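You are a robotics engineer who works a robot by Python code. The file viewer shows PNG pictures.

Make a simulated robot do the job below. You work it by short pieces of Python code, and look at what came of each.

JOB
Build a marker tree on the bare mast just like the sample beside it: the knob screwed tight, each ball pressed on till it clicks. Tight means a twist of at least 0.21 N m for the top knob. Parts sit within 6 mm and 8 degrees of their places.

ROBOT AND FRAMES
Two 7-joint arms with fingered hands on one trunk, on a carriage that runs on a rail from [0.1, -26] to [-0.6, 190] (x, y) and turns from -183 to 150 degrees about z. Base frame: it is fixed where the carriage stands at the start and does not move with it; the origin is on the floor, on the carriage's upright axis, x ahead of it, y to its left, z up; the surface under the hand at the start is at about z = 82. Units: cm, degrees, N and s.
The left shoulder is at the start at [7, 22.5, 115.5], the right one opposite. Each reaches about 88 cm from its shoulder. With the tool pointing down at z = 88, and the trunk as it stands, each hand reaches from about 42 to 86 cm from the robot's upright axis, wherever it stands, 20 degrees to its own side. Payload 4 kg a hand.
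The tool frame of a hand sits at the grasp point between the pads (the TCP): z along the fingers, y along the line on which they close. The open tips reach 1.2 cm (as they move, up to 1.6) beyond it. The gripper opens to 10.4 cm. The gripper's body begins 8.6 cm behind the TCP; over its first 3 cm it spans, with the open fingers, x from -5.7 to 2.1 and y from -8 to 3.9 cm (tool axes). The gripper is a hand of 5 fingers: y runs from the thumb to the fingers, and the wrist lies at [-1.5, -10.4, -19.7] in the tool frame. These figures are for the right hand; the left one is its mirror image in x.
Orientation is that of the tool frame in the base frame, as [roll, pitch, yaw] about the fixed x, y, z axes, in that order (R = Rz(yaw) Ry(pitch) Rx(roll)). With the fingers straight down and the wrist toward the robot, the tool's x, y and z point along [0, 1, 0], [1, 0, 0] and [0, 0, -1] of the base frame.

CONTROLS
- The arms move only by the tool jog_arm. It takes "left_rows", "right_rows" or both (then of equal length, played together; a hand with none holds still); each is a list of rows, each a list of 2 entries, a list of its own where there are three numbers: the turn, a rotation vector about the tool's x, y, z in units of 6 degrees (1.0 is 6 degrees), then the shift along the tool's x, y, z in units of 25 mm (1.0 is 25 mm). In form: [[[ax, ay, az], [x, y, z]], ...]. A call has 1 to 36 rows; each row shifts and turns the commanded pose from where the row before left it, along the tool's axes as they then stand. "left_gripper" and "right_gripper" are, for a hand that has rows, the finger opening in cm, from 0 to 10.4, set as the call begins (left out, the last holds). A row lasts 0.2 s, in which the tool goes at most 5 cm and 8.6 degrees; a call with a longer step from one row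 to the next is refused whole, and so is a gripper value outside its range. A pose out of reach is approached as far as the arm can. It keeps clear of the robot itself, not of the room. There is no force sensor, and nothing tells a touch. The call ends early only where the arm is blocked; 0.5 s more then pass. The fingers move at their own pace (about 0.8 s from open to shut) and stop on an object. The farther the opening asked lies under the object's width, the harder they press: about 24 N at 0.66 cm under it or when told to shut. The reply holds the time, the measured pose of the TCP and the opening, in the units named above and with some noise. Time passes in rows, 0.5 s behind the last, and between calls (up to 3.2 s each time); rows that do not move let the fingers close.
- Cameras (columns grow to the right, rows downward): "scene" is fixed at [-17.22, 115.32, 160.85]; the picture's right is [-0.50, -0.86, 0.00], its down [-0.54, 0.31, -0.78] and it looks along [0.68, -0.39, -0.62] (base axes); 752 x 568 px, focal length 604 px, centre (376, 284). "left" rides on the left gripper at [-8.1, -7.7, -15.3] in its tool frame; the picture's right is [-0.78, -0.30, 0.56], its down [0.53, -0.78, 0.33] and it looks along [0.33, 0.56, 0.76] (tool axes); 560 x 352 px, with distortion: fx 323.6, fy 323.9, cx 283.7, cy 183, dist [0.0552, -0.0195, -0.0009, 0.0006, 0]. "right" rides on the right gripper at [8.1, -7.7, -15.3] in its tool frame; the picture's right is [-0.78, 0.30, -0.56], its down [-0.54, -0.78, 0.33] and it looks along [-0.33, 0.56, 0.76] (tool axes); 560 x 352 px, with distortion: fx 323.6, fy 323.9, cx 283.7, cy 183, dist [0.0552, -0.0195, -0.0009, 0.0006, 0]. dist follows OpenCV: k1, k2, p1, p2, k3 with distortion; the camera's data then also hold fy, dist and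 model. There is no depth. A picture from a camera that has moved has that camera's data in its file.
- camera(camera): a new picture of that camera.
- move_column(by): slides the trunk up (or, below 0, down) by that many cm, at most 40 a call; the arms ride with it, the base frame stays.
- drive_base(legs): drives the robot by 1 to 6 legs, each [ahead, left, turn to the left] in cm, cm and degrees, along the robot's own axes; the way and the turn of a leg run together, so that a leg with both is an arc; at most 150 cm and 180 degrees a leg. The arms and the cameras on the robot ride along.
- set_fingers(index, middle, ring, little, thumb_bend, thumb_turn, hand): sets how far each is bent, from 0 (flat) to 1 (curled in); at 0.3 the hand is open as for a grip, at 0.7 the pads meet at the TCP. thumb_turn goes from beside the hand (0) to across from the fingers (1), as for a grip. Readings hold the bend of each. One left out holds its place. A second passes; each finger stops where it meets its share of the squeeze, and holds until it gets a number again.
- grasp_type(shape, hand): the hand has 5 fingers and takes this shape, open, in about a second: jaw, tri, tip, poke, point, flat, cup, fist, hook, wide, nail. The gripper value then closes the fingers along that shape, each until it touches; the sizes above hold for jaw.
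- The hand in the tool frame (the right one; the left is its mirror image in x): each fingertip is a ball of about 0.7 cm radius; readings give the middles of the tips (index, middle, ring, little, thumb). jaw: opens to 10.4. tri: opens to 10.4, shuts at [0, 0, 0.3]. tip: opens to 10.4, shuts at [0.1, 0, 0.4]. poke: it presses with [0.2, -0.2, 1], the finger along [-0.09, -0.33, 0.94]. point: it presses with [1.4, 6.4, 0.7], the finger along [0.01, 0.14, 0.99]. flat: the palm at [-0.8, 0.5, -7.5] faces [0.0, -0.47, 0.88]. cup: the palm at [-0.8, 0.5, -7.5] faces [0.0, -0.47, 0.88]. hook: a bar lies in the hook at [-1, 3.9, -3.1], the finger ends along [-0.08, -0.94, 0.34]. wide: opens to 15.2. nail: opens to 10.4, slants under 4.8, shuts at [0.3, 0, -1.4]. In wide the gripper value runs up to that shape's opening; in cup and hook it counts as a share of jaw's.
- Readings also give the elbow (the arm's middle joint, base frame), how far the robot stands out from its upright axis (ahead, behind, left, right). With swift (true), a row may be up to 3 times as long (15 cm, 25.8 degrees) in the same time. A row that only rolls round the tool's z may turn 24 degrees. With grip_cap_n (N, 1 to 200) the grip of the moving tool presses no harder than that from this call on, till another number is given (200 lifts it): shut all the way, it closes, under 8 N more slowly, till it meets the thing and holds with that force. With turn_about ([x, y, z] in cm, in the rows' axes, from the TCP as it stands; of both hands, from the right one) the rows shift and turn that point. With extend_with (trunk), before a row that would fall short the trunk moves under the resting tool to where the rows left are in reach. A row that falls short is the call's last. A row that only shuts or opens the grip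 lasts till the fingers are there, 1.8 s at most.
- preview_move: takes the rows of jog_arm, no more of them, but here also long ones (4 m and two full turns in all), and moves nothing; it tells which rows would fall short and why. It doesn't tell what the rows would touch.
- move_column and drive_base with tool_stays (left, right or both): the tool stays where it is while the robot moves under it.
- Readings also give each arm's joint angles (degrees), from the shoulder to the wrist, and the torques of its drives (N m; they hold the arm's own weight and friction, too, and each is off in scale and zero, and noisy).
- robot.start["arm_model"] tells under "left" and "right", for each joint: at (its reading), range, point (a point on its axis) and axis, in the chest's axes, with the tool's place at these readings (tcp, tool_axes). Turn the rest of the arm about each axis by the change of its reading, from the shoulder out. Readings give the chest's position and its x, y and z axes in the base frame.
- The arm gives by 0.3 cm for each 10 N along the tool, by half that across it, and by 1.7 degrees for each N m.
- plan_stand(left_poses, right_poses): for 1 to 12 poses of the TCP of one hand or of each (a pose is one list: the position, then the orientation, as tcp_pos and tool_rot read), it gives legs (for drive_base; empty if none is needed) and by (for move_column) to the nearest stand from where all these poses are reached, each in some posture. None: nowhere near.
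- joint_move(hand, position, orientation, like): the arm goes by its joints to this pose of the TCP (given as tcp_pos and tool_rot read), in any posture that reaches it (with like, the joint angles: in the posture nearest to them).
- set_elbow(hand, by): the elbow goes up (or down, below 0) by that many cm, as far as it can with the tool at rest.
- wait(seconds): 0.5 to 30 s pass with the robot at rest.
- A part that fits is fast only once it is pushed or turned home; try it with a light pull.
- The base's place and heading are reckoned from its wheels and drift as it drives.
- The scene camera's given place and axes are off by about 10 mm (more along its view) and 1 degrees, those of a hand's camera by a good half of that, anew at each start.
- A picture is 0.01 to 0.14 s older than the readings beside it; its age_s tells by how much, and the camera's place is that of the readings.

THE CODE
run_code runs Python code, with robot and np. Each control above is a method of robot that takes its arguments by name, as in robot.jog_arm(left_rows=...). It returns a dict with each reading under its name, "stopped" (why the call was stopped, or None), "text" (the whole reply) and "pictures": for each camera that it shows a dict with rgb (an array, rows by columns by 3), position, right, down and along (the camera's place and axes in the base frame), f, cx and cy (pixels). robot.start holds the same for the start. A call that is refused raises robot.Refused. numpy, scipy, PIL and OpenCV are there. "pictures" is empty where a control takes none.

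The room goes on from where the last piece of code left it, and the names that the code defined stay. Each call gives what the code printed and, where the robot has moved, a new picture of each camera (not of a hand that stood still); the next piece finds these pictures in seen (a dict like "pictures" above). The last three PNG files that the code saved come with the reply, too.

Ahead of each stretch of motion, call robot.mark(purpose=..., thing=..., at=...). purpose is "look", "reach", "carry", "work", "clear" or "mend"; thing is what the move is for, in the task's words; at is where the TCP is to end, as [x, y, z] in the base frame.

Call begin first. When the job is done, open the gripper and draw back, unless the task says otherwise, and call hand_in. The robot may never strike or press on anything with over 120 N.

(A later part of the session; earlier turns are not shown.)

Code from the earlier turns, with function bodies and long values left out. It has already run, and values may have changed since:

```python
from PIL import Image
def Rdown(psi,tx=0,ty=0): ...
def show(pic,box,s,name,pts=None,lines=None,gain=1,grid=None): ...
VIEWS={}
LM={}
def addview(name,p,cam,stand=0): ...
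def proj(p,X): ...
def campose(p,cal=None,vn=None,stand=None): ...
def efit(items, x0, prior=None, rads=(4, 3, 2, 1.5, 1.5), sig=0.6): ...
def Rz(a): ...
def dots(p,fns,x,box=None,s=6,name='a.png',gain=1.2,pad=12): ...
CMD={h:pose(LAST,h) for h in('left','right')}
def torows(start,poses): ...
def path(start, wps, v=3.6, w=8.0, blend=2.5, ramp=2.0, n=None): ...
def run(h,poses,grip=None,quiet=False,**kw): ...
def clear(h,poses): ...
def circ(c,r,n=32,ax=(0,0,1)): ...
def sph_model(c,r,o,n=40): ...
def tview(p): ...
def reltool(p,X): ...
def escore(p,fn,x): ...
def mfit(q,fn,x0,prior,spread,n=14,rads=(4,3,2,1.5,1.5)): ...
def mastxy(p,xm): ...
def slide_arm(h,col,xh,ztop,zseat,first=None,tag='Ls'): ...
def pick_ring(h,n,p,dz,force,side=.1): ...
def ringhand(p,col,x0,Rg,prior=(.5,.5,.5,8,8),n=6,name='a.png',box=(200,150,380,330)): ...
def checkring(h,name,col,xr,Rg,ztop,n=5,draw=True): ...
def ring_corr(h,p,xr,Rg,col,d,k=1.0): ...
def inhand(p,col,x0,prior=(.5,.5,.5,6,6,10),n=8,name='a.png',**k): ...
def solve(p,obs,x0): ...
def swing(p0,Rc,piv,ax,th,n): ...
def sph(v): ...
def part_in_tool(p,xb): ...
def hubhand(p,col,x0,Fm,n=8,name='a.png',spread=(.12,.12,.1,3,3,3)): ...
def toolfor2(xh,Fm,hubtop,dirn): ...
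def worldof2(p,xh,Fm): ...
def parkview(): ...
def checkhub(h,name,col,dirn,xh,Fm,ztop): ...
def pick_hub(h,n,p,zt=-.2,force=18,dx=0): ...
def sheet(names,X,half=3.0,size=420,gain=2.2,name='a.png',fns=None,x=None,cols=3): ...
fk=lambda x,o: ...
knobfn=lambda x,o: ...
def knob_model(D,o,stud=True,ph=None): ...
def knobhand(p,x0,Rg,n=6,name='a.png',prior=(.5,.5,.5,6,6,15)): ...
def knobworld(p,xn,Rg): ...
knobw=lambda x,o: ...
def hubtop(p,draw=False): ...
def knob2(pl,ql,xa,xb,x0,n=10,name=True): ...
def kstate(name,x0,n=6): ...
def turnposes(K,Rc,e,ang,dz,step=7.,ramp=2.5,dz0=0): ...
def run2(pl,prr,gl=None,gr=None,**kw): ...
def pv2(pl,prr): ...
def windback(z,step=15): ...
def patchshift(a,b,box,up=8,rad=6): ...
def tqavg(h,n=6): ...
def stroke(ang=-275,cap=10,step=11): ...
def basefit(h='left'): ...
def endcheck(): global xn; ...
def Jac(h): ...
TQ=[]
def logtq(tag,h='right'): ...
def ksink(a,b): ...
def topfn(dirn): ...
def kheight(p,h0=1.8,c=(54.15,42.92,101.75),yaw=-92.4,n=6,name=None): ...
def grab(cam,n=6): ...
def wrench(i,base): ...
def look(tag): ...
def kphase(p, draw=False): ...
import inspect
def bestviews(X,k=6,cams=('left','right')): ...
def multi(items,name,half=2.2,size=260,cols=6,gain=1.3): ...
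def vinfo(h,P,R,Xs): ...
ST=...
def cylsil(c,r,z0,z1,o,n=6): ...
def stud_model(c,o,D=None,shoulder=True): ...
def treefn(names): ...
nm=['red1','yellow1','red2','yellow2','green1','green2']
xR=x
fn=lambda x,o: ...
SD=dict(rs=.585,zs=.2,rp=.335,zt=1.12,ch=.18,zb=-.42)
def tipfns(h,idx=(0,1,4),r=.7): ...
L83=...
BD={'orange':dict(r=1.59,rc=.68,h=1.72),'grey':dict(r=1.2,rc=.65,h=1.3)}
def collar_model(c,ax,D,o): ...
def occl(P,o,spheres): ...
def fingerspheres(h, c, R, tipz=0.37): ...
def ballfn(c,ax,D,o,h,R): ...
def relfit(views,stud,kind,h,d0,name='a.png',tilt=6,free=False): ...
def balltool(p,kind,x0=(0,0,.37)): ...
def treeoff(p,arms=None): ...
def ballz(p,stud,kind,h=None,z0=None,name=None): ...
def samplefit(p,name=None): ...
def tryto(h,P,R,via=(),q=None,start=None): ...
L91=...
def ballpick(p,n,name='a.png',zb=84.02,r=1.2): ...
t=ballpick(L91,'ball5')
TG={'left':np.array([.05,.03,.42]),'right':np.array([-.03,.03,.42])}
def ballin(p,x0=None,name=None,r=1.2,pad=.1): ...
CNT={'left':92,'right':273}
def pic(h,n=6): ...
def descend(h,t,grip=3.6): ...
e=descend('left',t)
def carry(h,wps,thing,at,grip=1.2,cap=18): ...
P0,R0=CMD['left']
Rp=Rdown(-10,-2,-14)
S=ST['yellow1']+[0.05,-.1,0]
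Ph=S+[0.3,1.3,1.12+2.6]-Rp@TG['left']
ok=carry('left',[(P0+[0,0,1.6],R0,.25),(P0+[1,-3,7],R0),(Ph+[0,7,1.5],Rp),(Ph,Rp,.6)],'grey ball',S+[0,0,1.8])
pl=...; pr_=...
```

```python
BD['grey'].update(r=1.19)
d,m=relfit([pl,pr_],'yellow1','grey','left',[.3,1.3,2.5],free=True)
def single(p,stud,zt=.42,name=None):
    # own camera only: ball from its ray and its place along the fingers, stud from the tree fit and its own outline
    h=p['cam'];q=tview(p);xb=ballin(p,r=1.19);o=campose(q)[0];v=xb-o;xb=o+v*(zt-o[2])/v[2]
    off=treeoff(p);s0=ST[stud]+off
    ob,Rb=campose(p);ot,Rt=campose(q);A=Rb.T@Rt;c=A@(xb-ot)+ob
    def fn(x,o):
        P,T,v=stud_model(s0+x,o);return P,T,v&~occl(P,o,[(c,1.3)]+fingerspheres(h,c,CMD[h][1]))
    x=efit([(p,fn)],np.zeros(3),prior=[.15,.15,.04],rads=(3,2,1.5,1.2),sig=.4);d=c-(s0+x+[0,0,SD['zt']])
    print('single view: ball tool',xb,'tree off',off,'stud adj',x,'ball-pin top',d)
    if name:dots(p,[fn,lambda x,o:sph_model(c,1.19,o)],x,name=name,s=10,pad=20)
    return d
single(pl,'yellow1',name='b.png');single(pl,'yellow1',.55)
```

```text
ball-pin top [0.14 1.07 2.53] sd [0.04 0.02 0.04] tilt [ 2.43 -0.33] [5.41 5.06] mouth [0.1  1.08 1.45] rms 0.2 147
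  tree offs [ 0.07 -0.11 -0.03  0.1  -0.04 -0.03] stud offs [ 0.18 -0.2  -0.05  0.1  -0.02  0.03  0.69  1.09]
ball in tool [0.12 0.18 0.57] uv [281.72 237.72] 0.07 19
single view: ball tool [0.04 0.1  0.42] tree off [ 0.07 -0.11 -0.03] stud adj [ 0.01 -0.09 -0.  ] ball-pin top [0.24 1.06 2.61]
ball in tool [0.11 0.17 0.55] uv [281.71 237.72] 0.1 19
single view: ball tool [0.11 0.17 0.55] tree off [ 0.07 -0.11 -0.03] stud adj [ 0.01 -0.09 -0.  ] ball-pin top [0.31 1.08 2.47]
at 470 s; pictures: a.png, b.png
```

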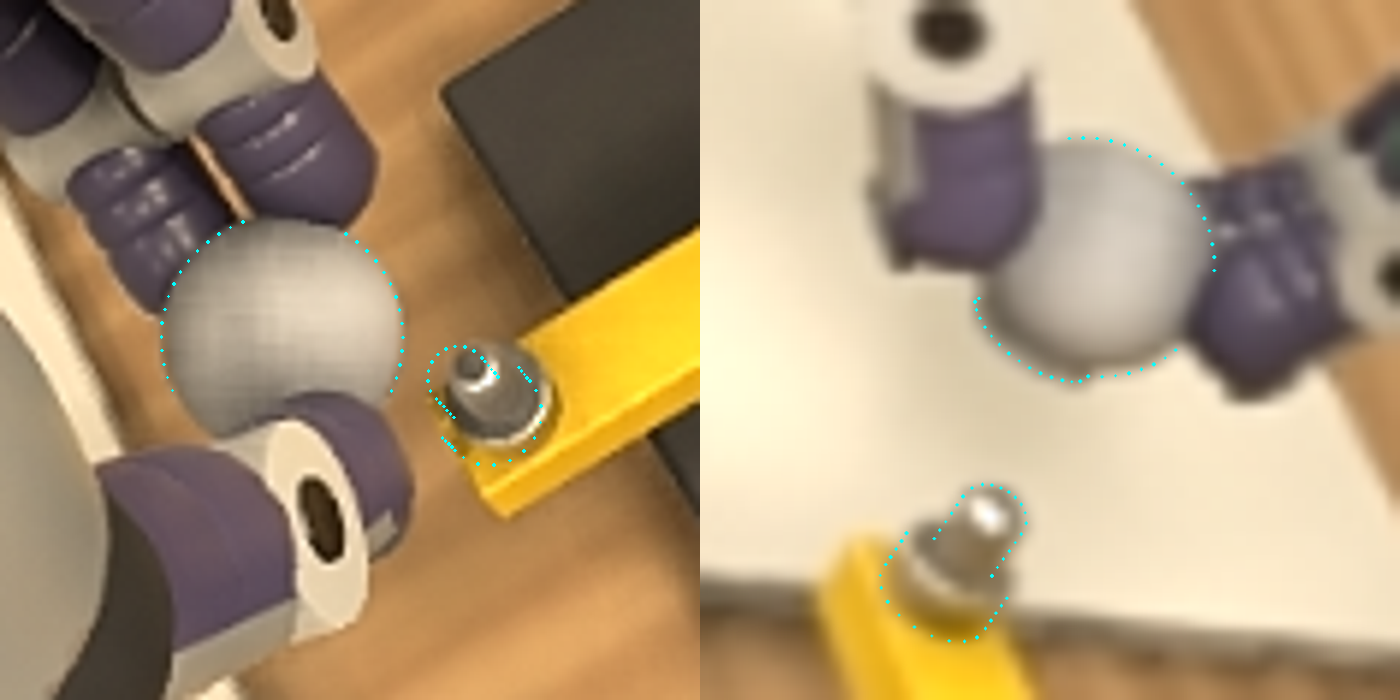

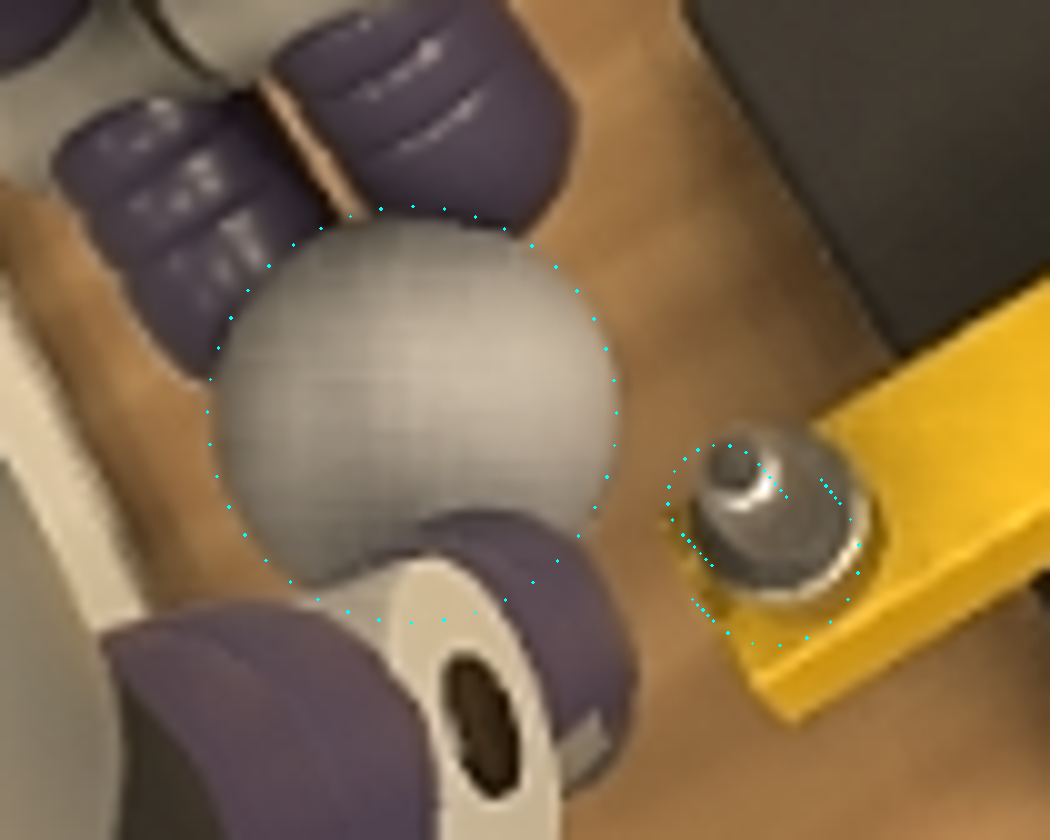

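```python
def treeoff(p,arms=None,name=None):
    nm_=arms or nm;ya=[xR[3+nm.index(k)] for k in nm_];fn=lambda x,o:treefn(nm_)(np.r_[xR[:3]+x[:3],np.array(ya)+x[3]],o)
    x=mfit(p,fn,np.zeros(4),[.4,.4,.3,.5],[.15,.25,.1,.2],7);treeoff.yaw=x[3];treeoff.rms=efit.rms
    if name:dots(p,[fn]+[(lambda x,o,n=n:stud_model(studpos(n,x),o)) for n in nm_],x,name=name,box=(240,0,560,352) if p['cam']=='left' else (0,0,320,352))
    treeoff.x=x;return x[:3]
def studpos(n,x): return np.r_[xR[:2],0]+Rz(x[3])@(ST[n]-np.r_[xR[:2],0])+x[:3]
print(treeoff(pl,name='a.png'),treeoff.yaw,treeoff.rms)
```

```text
[ 0.07 -0.5  -0.05] -0.07956152899306922 0.2168955545236378
at 470 s; pictures: a.png
```

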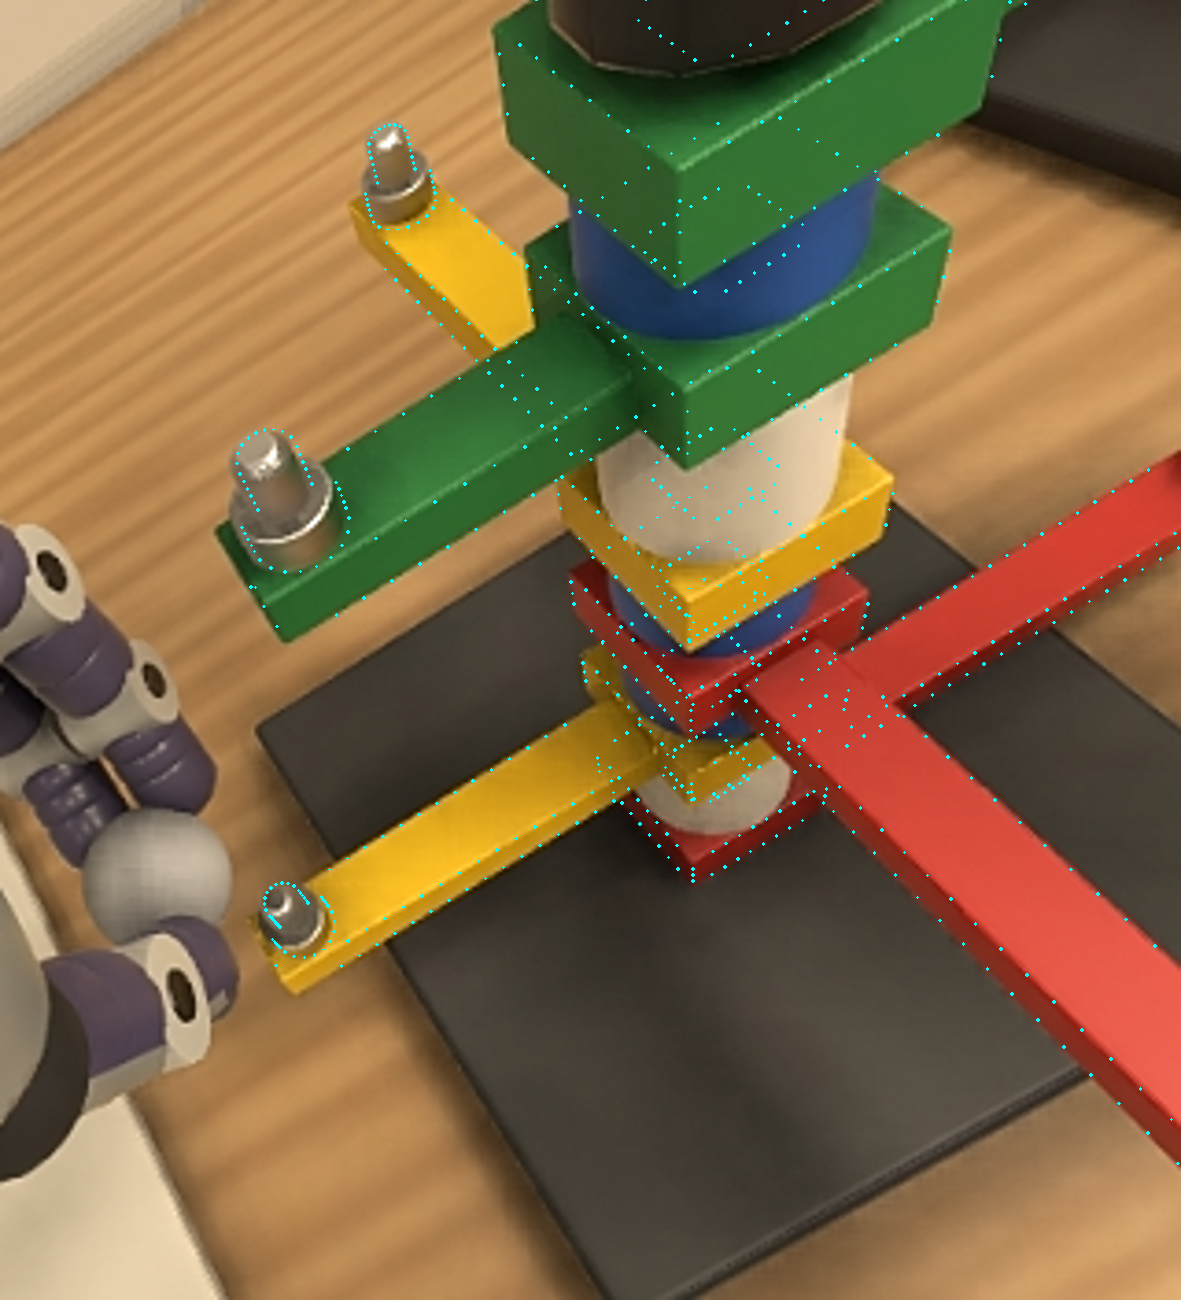

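```python
SD.update(rs=.56,rp=.315,zt=1.1)
src=inspect.getsource(relfit)
src=src.replace("nm_=[k for k in ARM if k in RELARMS] ;x=efit([(p,treefn(nm_))],np.r_[xR[:3],[xR[3+nm.index(k)] for k in nm_]],prior=[.3,.3,.2]+[.3]*len(nm_));offs.append(x[:3]-xR[:3])","treeoff(p);offs.append(studpos(stud,treeoff.x)-S0)").replace("rads=(5,3,2,1.5,1.2)","rads=rads").replace("free=False):","free=False,rads=(2.5,2,1.5,1.2)):").replace("[.12]*(3*n)","[.1,.1,.04]*n")
exec(src)
def single(p,stud,zt=.47,name=None):
    h=p['cam'];q=tview(p);xb=ballin(p,r=1.19);o=campose(q)[0];v=xb-o;xb=o+v*(zt-o[2])/v[2]
    off=treeoff(p);s0=studpos(stud,treeoff.x)
    ob,Rb=campose(p);ot,Rt=campose(q);A=Rb.T@Rt;c=A@(xb-ot)+ob
    def fn(x,o):
        P,T,v=stud_model(s0+x,o);return P,T,v&~occl(P,o,[(c,1.3)]+fingerspheres(h,c,CMD[h][1]))
    x=efit([(p,fn)],np.zeros(3),prior=[.12,.12,.03],rads=(2,1.5,1.2),sig=.4);d=c-(s0+x+[0,0,SD['zt']])
    print('single view: ball tool',xb,'tree off',treeoff.x,'stud adj',x,'ball-pin top',d)
    if name:dots(p,[fn,lambda x,o:sph_model(c,1.19,o)],x,name=name,s=10,pad=20)
    return d
d1=single(pl,'yellow1',name='b.png')
d,m=relfit([pl,pr_],'yellow1','grey','left',d1)
```

```text
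ball in tool [0.12 0.18 0.57] uv [281.72 237.72] 0.07 19
single view: ball tool [0.06 0.13 0.47] tree off [ 0.07 -0.5  -0.05 -0.08] stud adj [-0.02  0.05 -0.  ] ball-pin top [0.28 1.31 2.6 ]
ball-pin top [0.45 1.45 2.32] sd [0.05 0.03 0.05] tilt [ 4.94 -0.3 ] [4.57 3.95] mouth [0.35 1.46 1.12] rms 0.2 139
  tree offs [ 0.07 -0.16 -0.01  0.11 -0.06 -0.02] stud offs [ 0.03 -0.21 -0.01  0.16 -0.02 -0.02]
at 470 s; pictures: b.png, a.png
```

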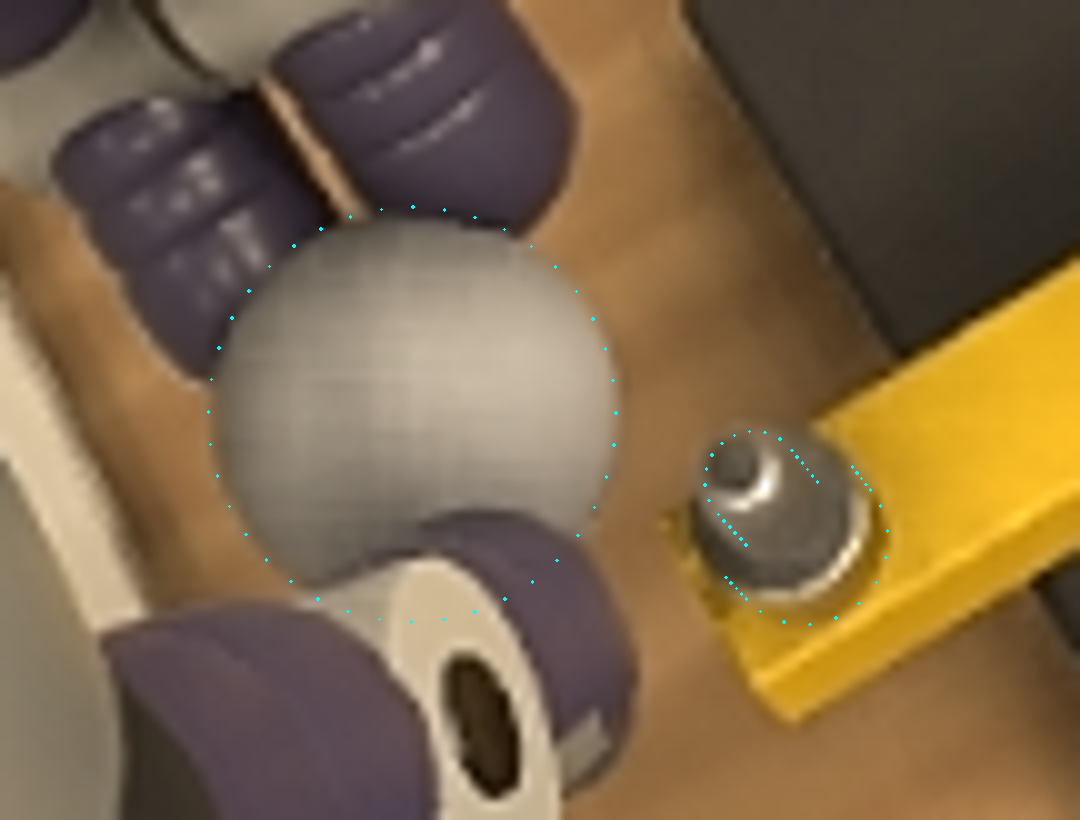

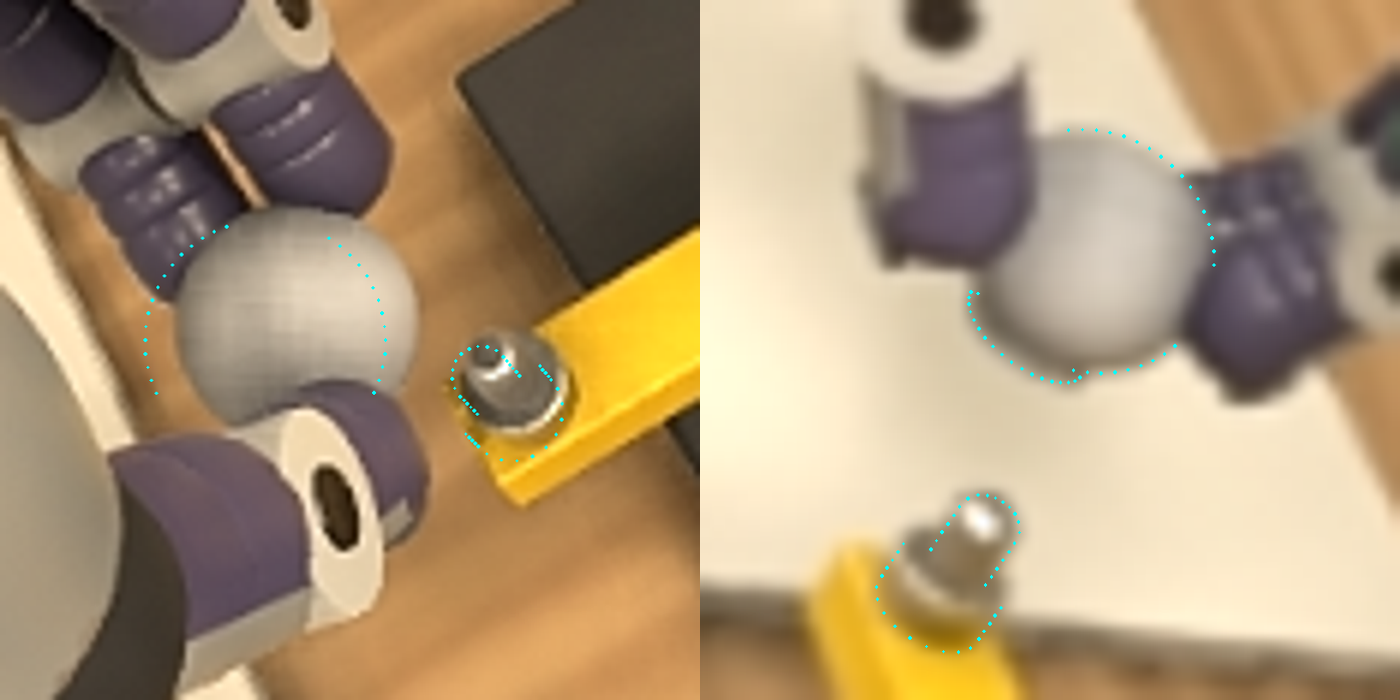

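```python
T0={'left':np.array([.05,-.42,-.05,0]),'right':np.array([.05,-.05,-.03,0])}
def treeoff(p,arms=None,name=None,redo=False,x0=None):
    nm_=arms or nm;ya=[xR[3+nm.index(k)] for k in nm_];fn=lambda x,o:treefn(nm_)(np.r_[xR[:3]+x[:3],np.array(ya)+x[3]],o)
    if redo or 'tree' not in p:
        p['tree']=mfit(p,fn,T0[p['cam']] if x0 is None else x0,[.4,.4,.3,.5],[.15,.15,.08,.2],8);p['treerms']=efit.rms
    x=p['tree'];treeoff.x=x
    if name:dots(p,[fn]+[(lambda x,o,n=n:stud_model(studpos(n,x),o)) for n in nm_],x,name=name,box=(240,0,560,352) if p['cam']=='left' else (0,0,320,352))
    return x[:3]
def studcirc(s):
    def fn(x,o):
        A=[circ(s+[0,0,SD['zt']],.16,12),circ(s+[0,0,SD['zs']],.53,28)];P=np.concatenate([a[0] for a in A]);return P,np.concatenate([a[1] for a in A]),np.ones(len(P),bool)
    return fn
def studsheet(p,names,adj=None,name='a.png',half=1.1,size=520):
    treeoff(p);ims=[]
    for n in names:
        s=studpos(n,treeoff.x)+(adj.get(n,0) if adj else 0);X=s+[0,0,.4];u=proj(p,X)[0];o,Rc=campose(p);rr=half*p['f']/(Rc@(X-o))[2]*1.1
        ims.append(dots(p,[studcirc(s),lambda x,o:stud_model(s,o)],None,box=(u[0]-rr,u[1]-rr,u[0]+rr,u[1]+rr),s=size/(2*rr),name=None,gain=1.4).resize((size,size)))
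    im=Image.new('RGB',(size*len(ims),size))
    for i,a in enumerate(ims):im.paste(a,(size*i,0))
    im.save(name)
print(treeoff(pl),pl['treerms'],treeoff(pr_),pr_['treerms'])
studsheet(pl,['yellow1','green1','yellow2'])
studsheet(L83,['red2','green2','red1'],name='b.png')
studsheet(pr_,['yellow1','red2','green2'],name='c.png')
```

```text
[ 0.07 -0.5  -0.05] 0.21693765554236583 [ 0.09 -0.05 -0.02] 0.18637018612635559
at 470 s; pictures: a.png, b.png, c.png
```

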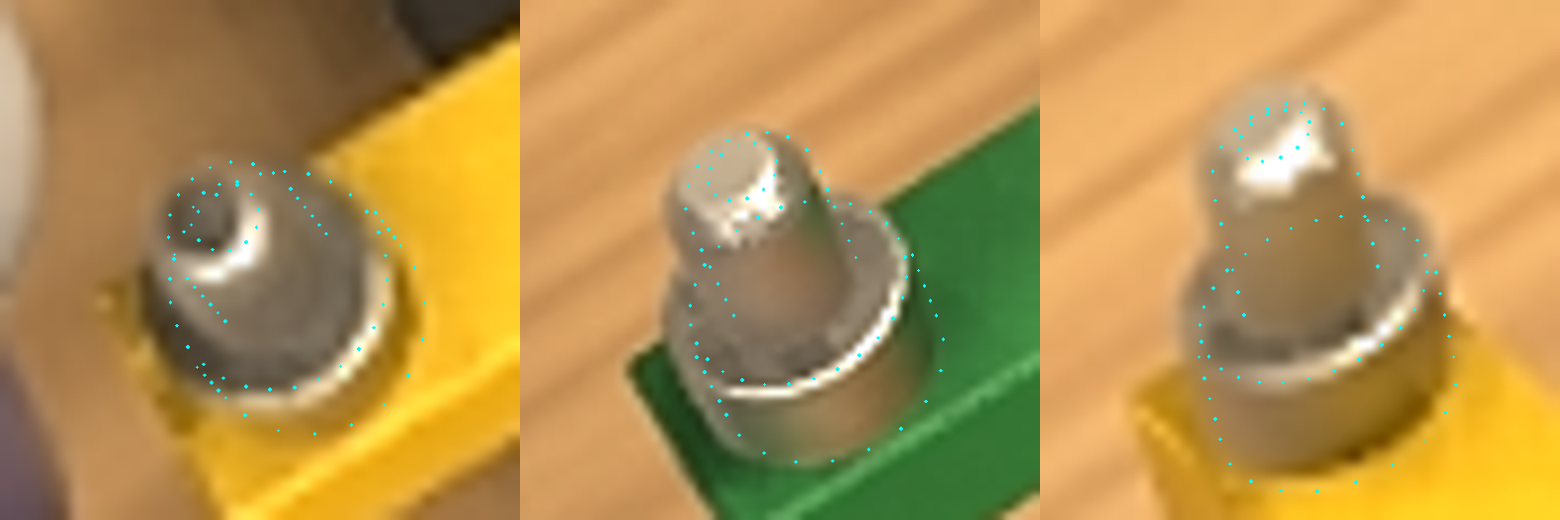

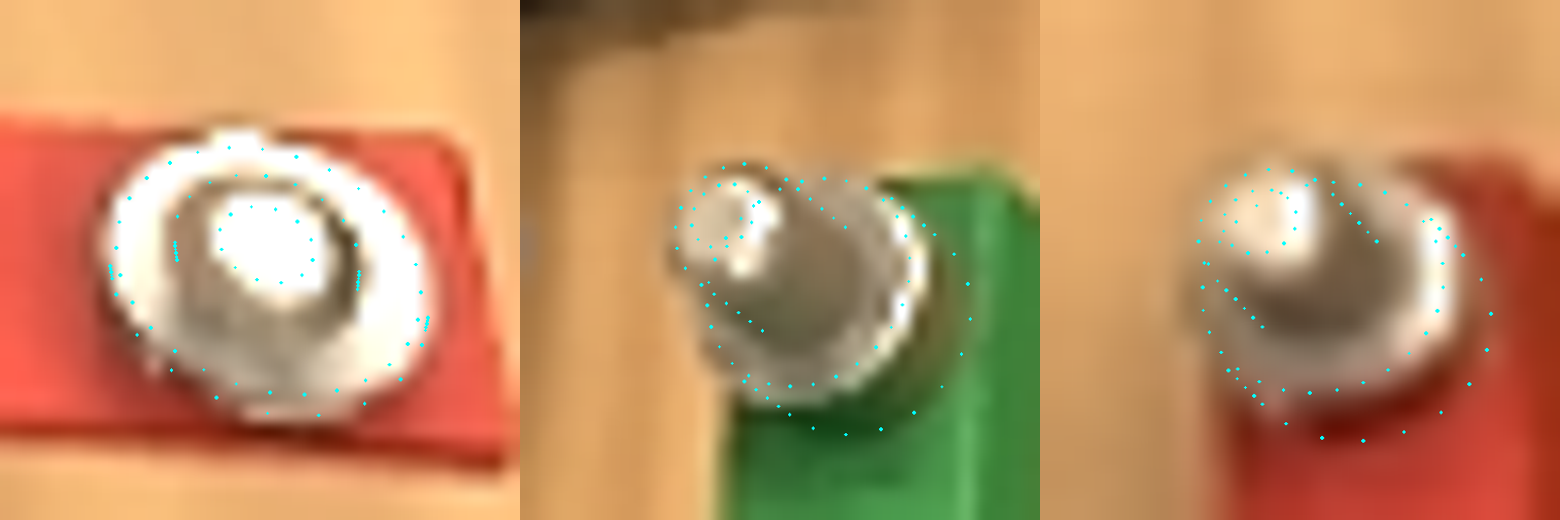

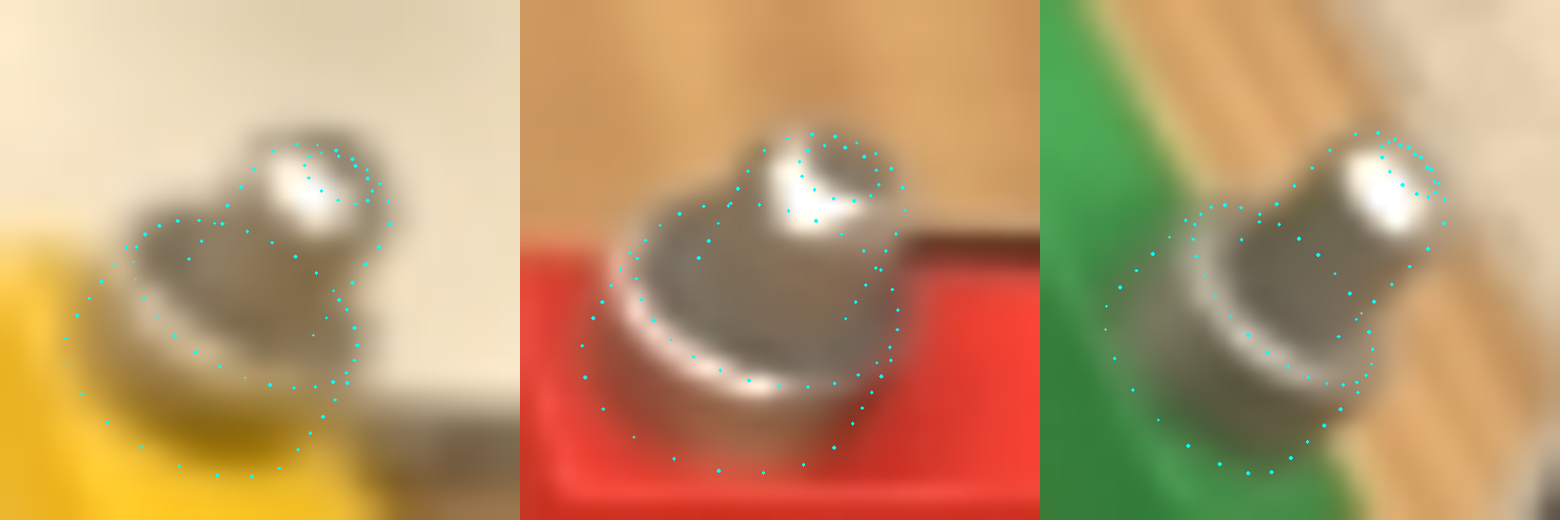

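```python
SD.update(rs=.59,rp=.34,zt=1.12)
d1=single(pl,'yellow1')
d,m=relfit([pl,pr_],'yellow1','grey','left',d1)
d,m=relfit([pl,pr_],'yellow1','grey','left',d,tilt=2)
```

```text
ball in tool [0.1  0.17 0.54] uv [281.71 237.72] 0.11 19
single view: ball tool [0.06 0.13 0.47] tree off [ 0.07 -0.5  -0.05 -0.08] stud adj [0.   0.08 0.  ] ball-pin top [0.26 1.27 2.58]
ball-pin top [0.35 1.3  2.38] sd [0.03 0.02 0.04] tilt [-0.4  -3.69] [4.09 3.67] mouth [0.36 1.38 1.18] rms 0.21 147
  tree offs [ 0.08 -0.5  -0.05  0.11 -0.06 -0.02] stud offs [ 0.08 -0.41 -0.05  0.14  0.02 -0.01]
ball-pin top [0.35 1.3  2.39] sd [0.03 0.02 0.04] tilt [ 0.26 -1.04] [1.98 2.95] mouth [0.34 1.32 1.19] rms 0.22 149
  tree offs [ 0.08 -0.5  -0.05  0.11 -0.06 -0.02] stud offs [ 0.08 -0.41 -0.05  0.14  0.02 -0.02]
at 470 s; pictures: a.png
```

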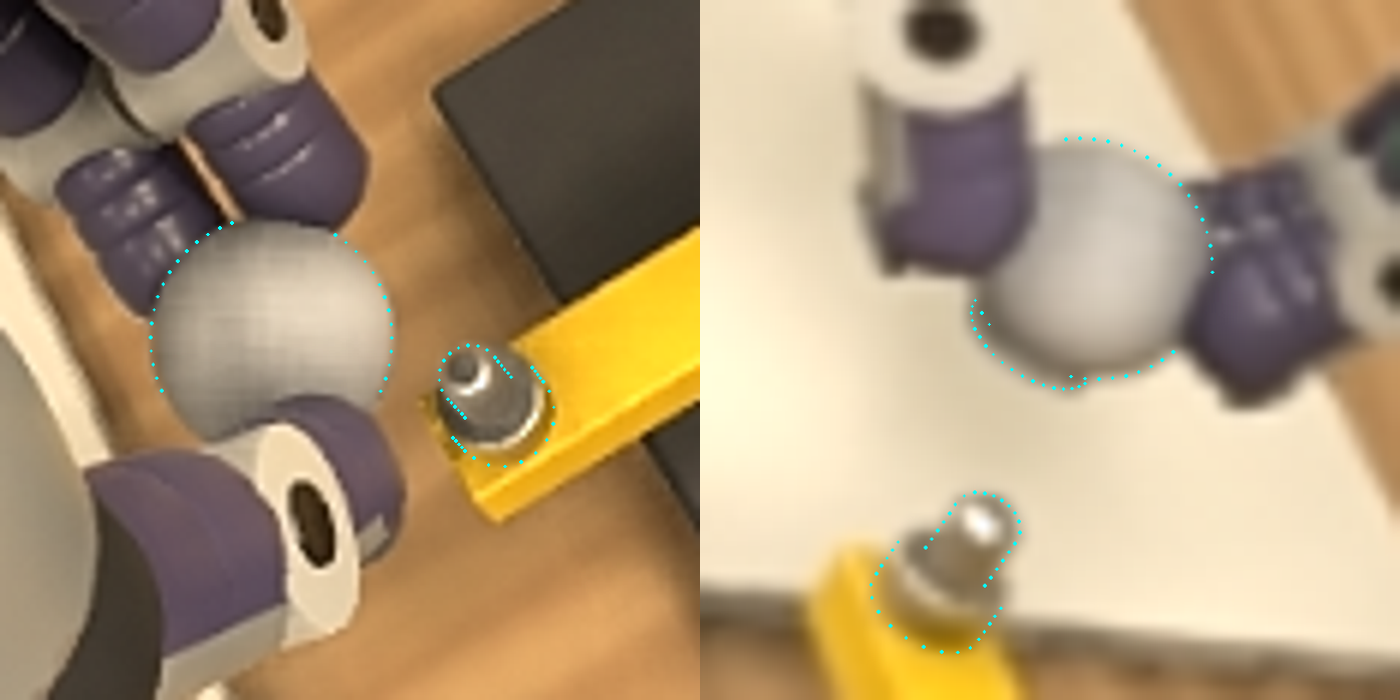

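```python
def lower(h,d,stud,thing='grey ball',depth=.6):
    P0,R0=CMD[h];d=np.array(d);A=P0-d*[1,1,0];z1=d[2]-1.2-.5;z2=d[2]-1.2+depth
    robot.mark(purpose='work',thing=thing,at=[round(float(v),1) for v in A-[0,0,d[2]-.25]])
    logtq(stud+'_hover',h)
    run(h,path(CMD[h],[(A-[0,0,z1],R0,.3),(A-[0,0,z2],R0,.12)],ramp=1.5));logtq(stud+'_on',h);wrench(len(TQ)-1,[len(TQ)-2])
def ballz(p,stud,kind='grey',h=None,z0=None,name=None):
    D=BD[kind];treeoff(p);s=studpos(stud,treeoff.x);o,Rc=campose(p);v=(s-o)[:2];t=np.r_[-v[1],v[0],0]/np.linalg.norm(v)
    z0=z0 or (1.8 if stud=='top' else 1.4)
    fn=lambda x,o:ballfn(s+[0,0,x[0]]+t*x[1],np.array([0,0,1.]),D,o,h,CMD[h][1] if h else None)
    x=mfit(p,fn,[z0,0],[.5,.3],[.25,.05],6);print(p.get('name'),stud,'ball above hub top',round(x[0],3),'side',round(x[1],2),'rms',round(efit.rms,2),efit.n,'off',treeoff.x)
    if name:dots(p,[fn],x,name=name,s=12,pad=25,gain=1.4)
    return x[0]
lower('left',[.32,1.29,2.45],'yellow1')
pl=pic('left');pr_=pic('right',8);ballin(pl);ballz(pr_,'yellow1',h='left',z0=1.7,name='a.png');ballz(pl,'yellow1',h='left',z0=1.7,name='b.png')
```

```text
yellow1_hover tq [24.19  0.31  9.21 -1.09 -1.02  0.52  0.09] dz-axis [ 0.    1.   -0.04 -0.99  0.15 -0.62  0.76] roterr [-0.15  0.32 -0.37]
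left t 471.8 stopped None pos [54.45 51.36 91.93] err [-0.23  0.05  0.48] roterr [-0.3   0.05 -0.6 ] open 1.74
  tips [[-0.9, 1.53, 0.35], [0.77, 1.48, 0.4], [2.44, -0.58, -6.47], [3.67, -0.59, -6.99], [0.0, -1.39, 0.18]] bend [0.65, 0.64, 1.0, 1.0, 0.64, 1.0]
  q [90.8, 7.2, -100.3, 93.6, 50.5, -62.0, 94.4] tq [18.41, -0.07, 5.12, -0.85, -0.09, 0.0, -0.01] elbow [40.59, 90.88, 116.0] chest [-0.33, 65.84, 115.71]
yellow1_on tq [18.41 -0.07  5.12 -0.85 -0.09  0.   -0.01] dz-axis [ 0.    1.   -0.01 -0.98  0.18 -0.63  0.75] roterr [-0.3   0.05 -0.6 ]
yellow1_on F [  0.2  -1.2 -11.2] M [-0.   -0.    0.08] sd Mz 0.13
ball in tool [0.16 0.27 0.65] uv [281.47 236.97] 0.15 20
R275 yellow1 ball above hub top 2.307 side 0.03 rms 0.21 47 off [ 0.06  0.04 -0.07  0.01]
L96 yellow1 ball above hub top 2.267 side 0.03 rms 0.23 31 off [ 0.07 -0.24 -0.12 -0.19]
at 472 s; pictures: scene, left, a.png, b.png
```

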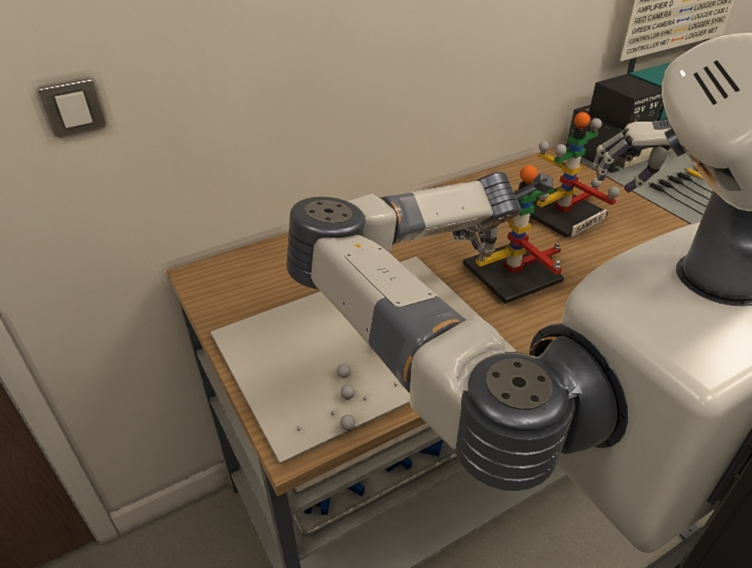

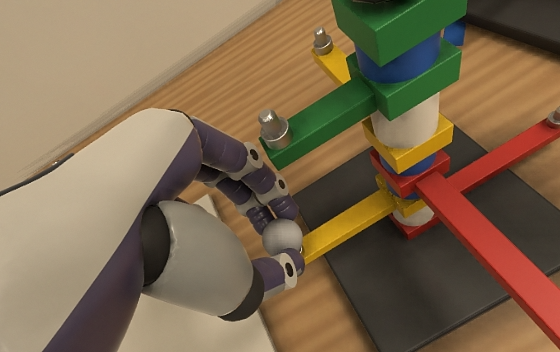

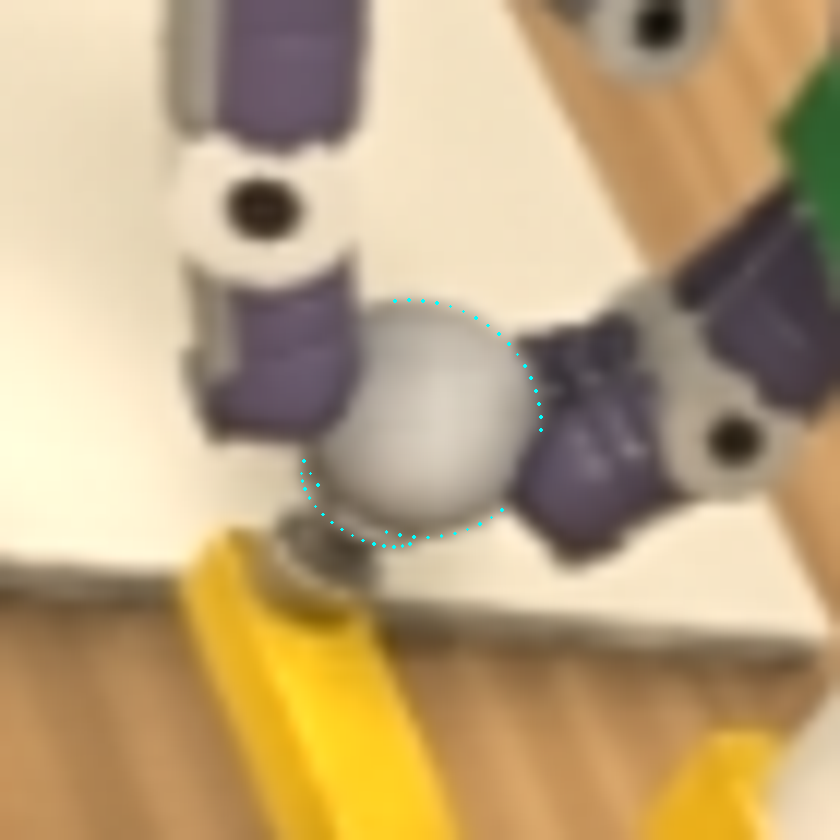

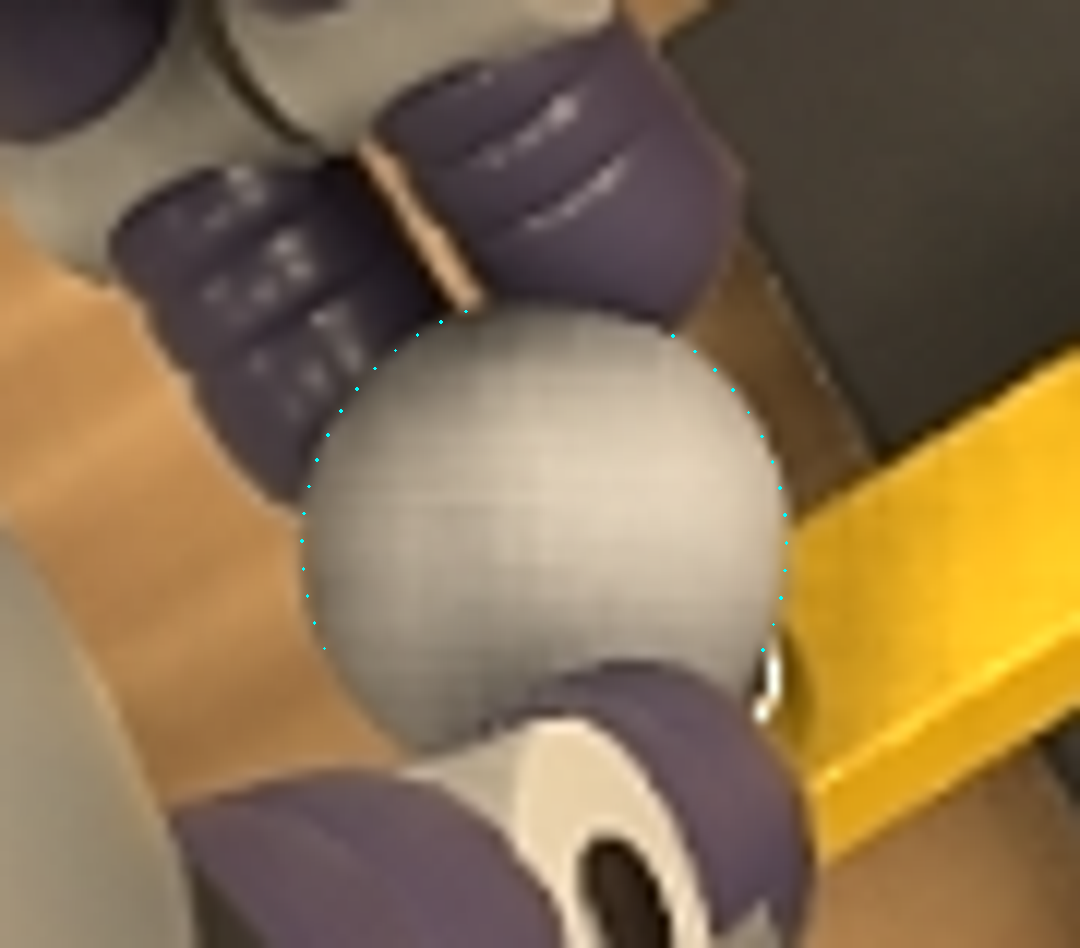

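```python
pr2=pic('right',24)
S=studpos('yellow1',treeoff(pr2).tolist()+[0])
multi([('hover','R274',ST['yellow1']+[.4,1.2,2.9]),('now',pr2,ST['yellow1']+[.05,0,1.6])],'a.png',half=2.2,size=750,cols=2,gain=1.25)
def collarfit(p,c0,h,name=None,kind='grey',prior=(.3,.3,.3,15,15)):
    D=BD[kind]
    def fn(x,o):
        ax=np.r_[np.tan(np.radians(x[3:5])),1];ax/=np.linalg.norm(ax);return ballfn(x[:3],ax,D,o,h,CMD[h][1] if h else None)
    x=mfit(p,fn,np.r_[c0,0,0],prior,[.05,.05,.05,5,5],12,rads=(2,1.5,1.2));o=campose(p)[0];v=(c0-o)[:2];v/=np.linalg.norm(v);t=np.array([-v[1],v[0]])
    print(p['name'],x,efit.sd,'tilt along view',round(x[3:]@v,1),'to the left',round(x[3:]@t,1),round(efit.rms,2))
    if name:dots(p,[fn],x,name=name,s=25,pad=8)
    return x
collarfit(VIEWS['R274'],ST['yellow1']+[.49,1.32,3.5],'left','b.png');collarfit(pr2,ST['yellow1']+[.06,.04,2.25],'left','c.png')
```

```text
R274 [55.16 52.64 92.66 -0.31 -6.07] [0.18 0.19 0.15 5.6  5.06] tilt along view -4.8 to the left -3.8 0.21
R276 [54.55 51.22 91.57 -2.29 -1.67] [0.19 0.2  0.19 5.31 5.63] tilt along view -2.8 to the left 0.6 0.19
at 472 s; pictures: a.png, b.png, c.png
```

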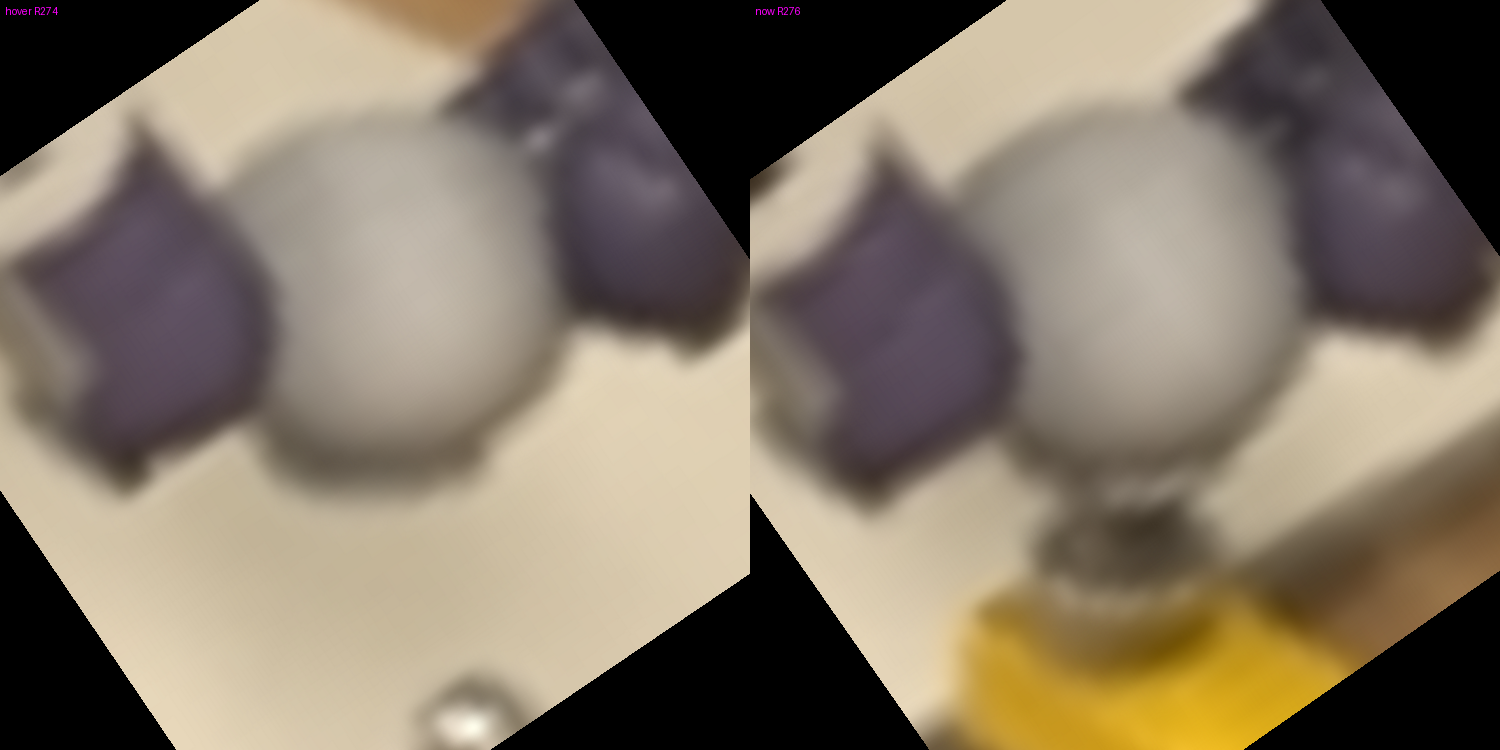

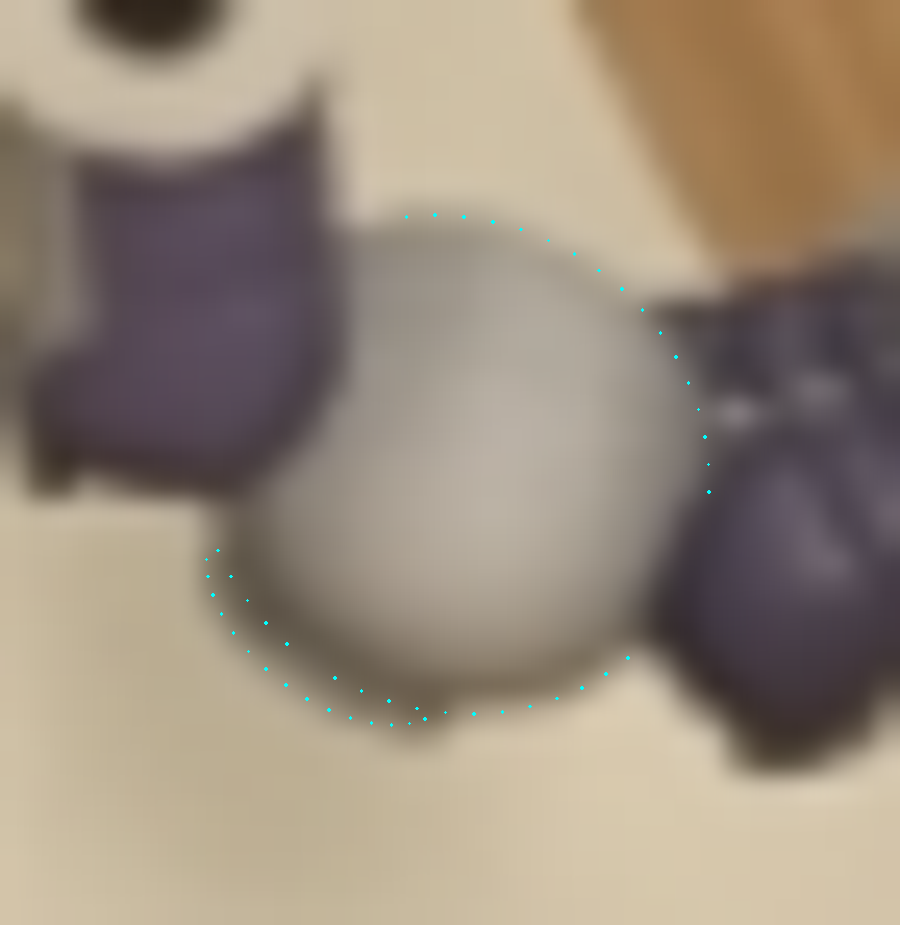

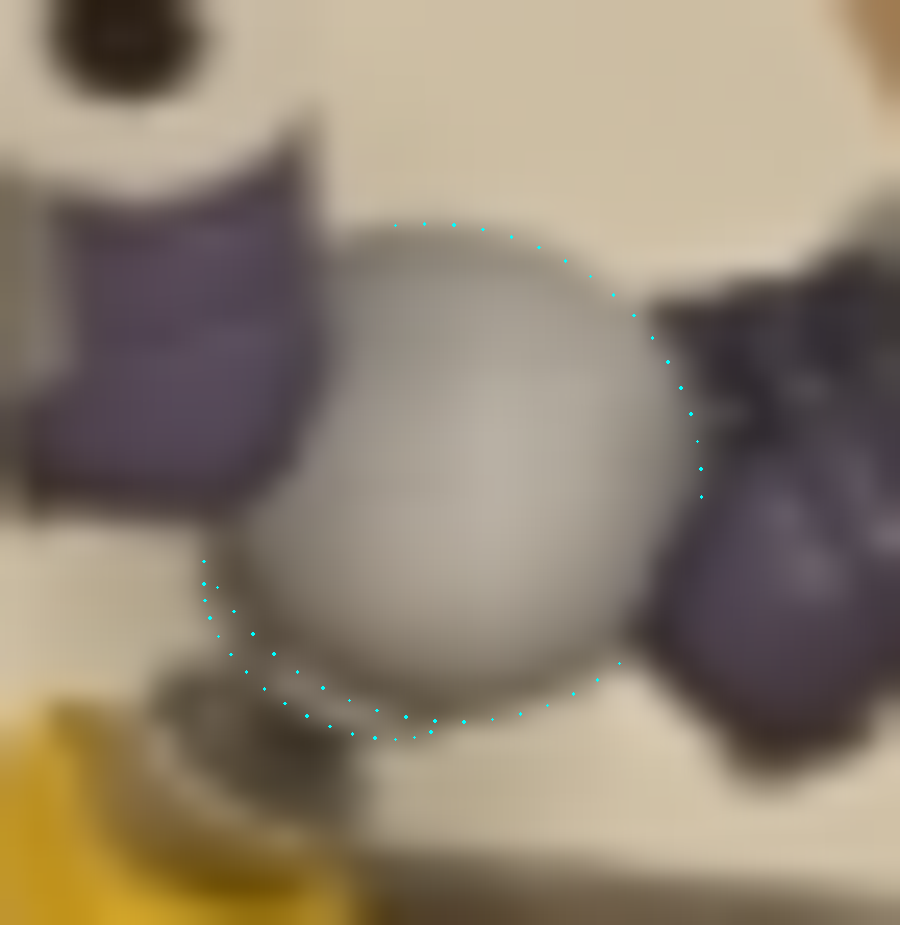

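```python
pl2=pic('left',10)
for x0 in ([.05,-.5,-.05,0],[.05,-.25,-.1,0],[.05,-.7,-.05,0]):
    treeoff(pl2,redo=True,x0=np.array(x0));print(pl2['tree'],pl2['treerms'],mfit.score)
treeoff(pl2,redo=True,name='a.png')
d=single(pl2,'yellow1',zt=.6,name='b.png')
studsheet(pl2,['yellow1','green1'],name='c.png',half=1.6,size=700)
```

```text
[ 0.07 -0.24 -0.12 -0.19] 0.22370532424893533 296.15639933456146
[ 0.07 -0.24 -0.12 -0.19] 0.22375451772276414 296.3392610784539
[ 0.08 -0.57 -0.16 -0.25] 0.25225727783369806 205.72030376481268
ball in tool [0.01 0.04 0.37] uv [281.9  238.28] 0.17 30
single view: ball tool [0.13 0.16 0.6 ] tree off [ 0.07 -0.24 -0.12 -0.19] stud adj [0.03 0.07 0.  ] ball-pin top [-0.09 -0.03  1.18]
at 472 s; pictures: a.png, b.png, c.png
```

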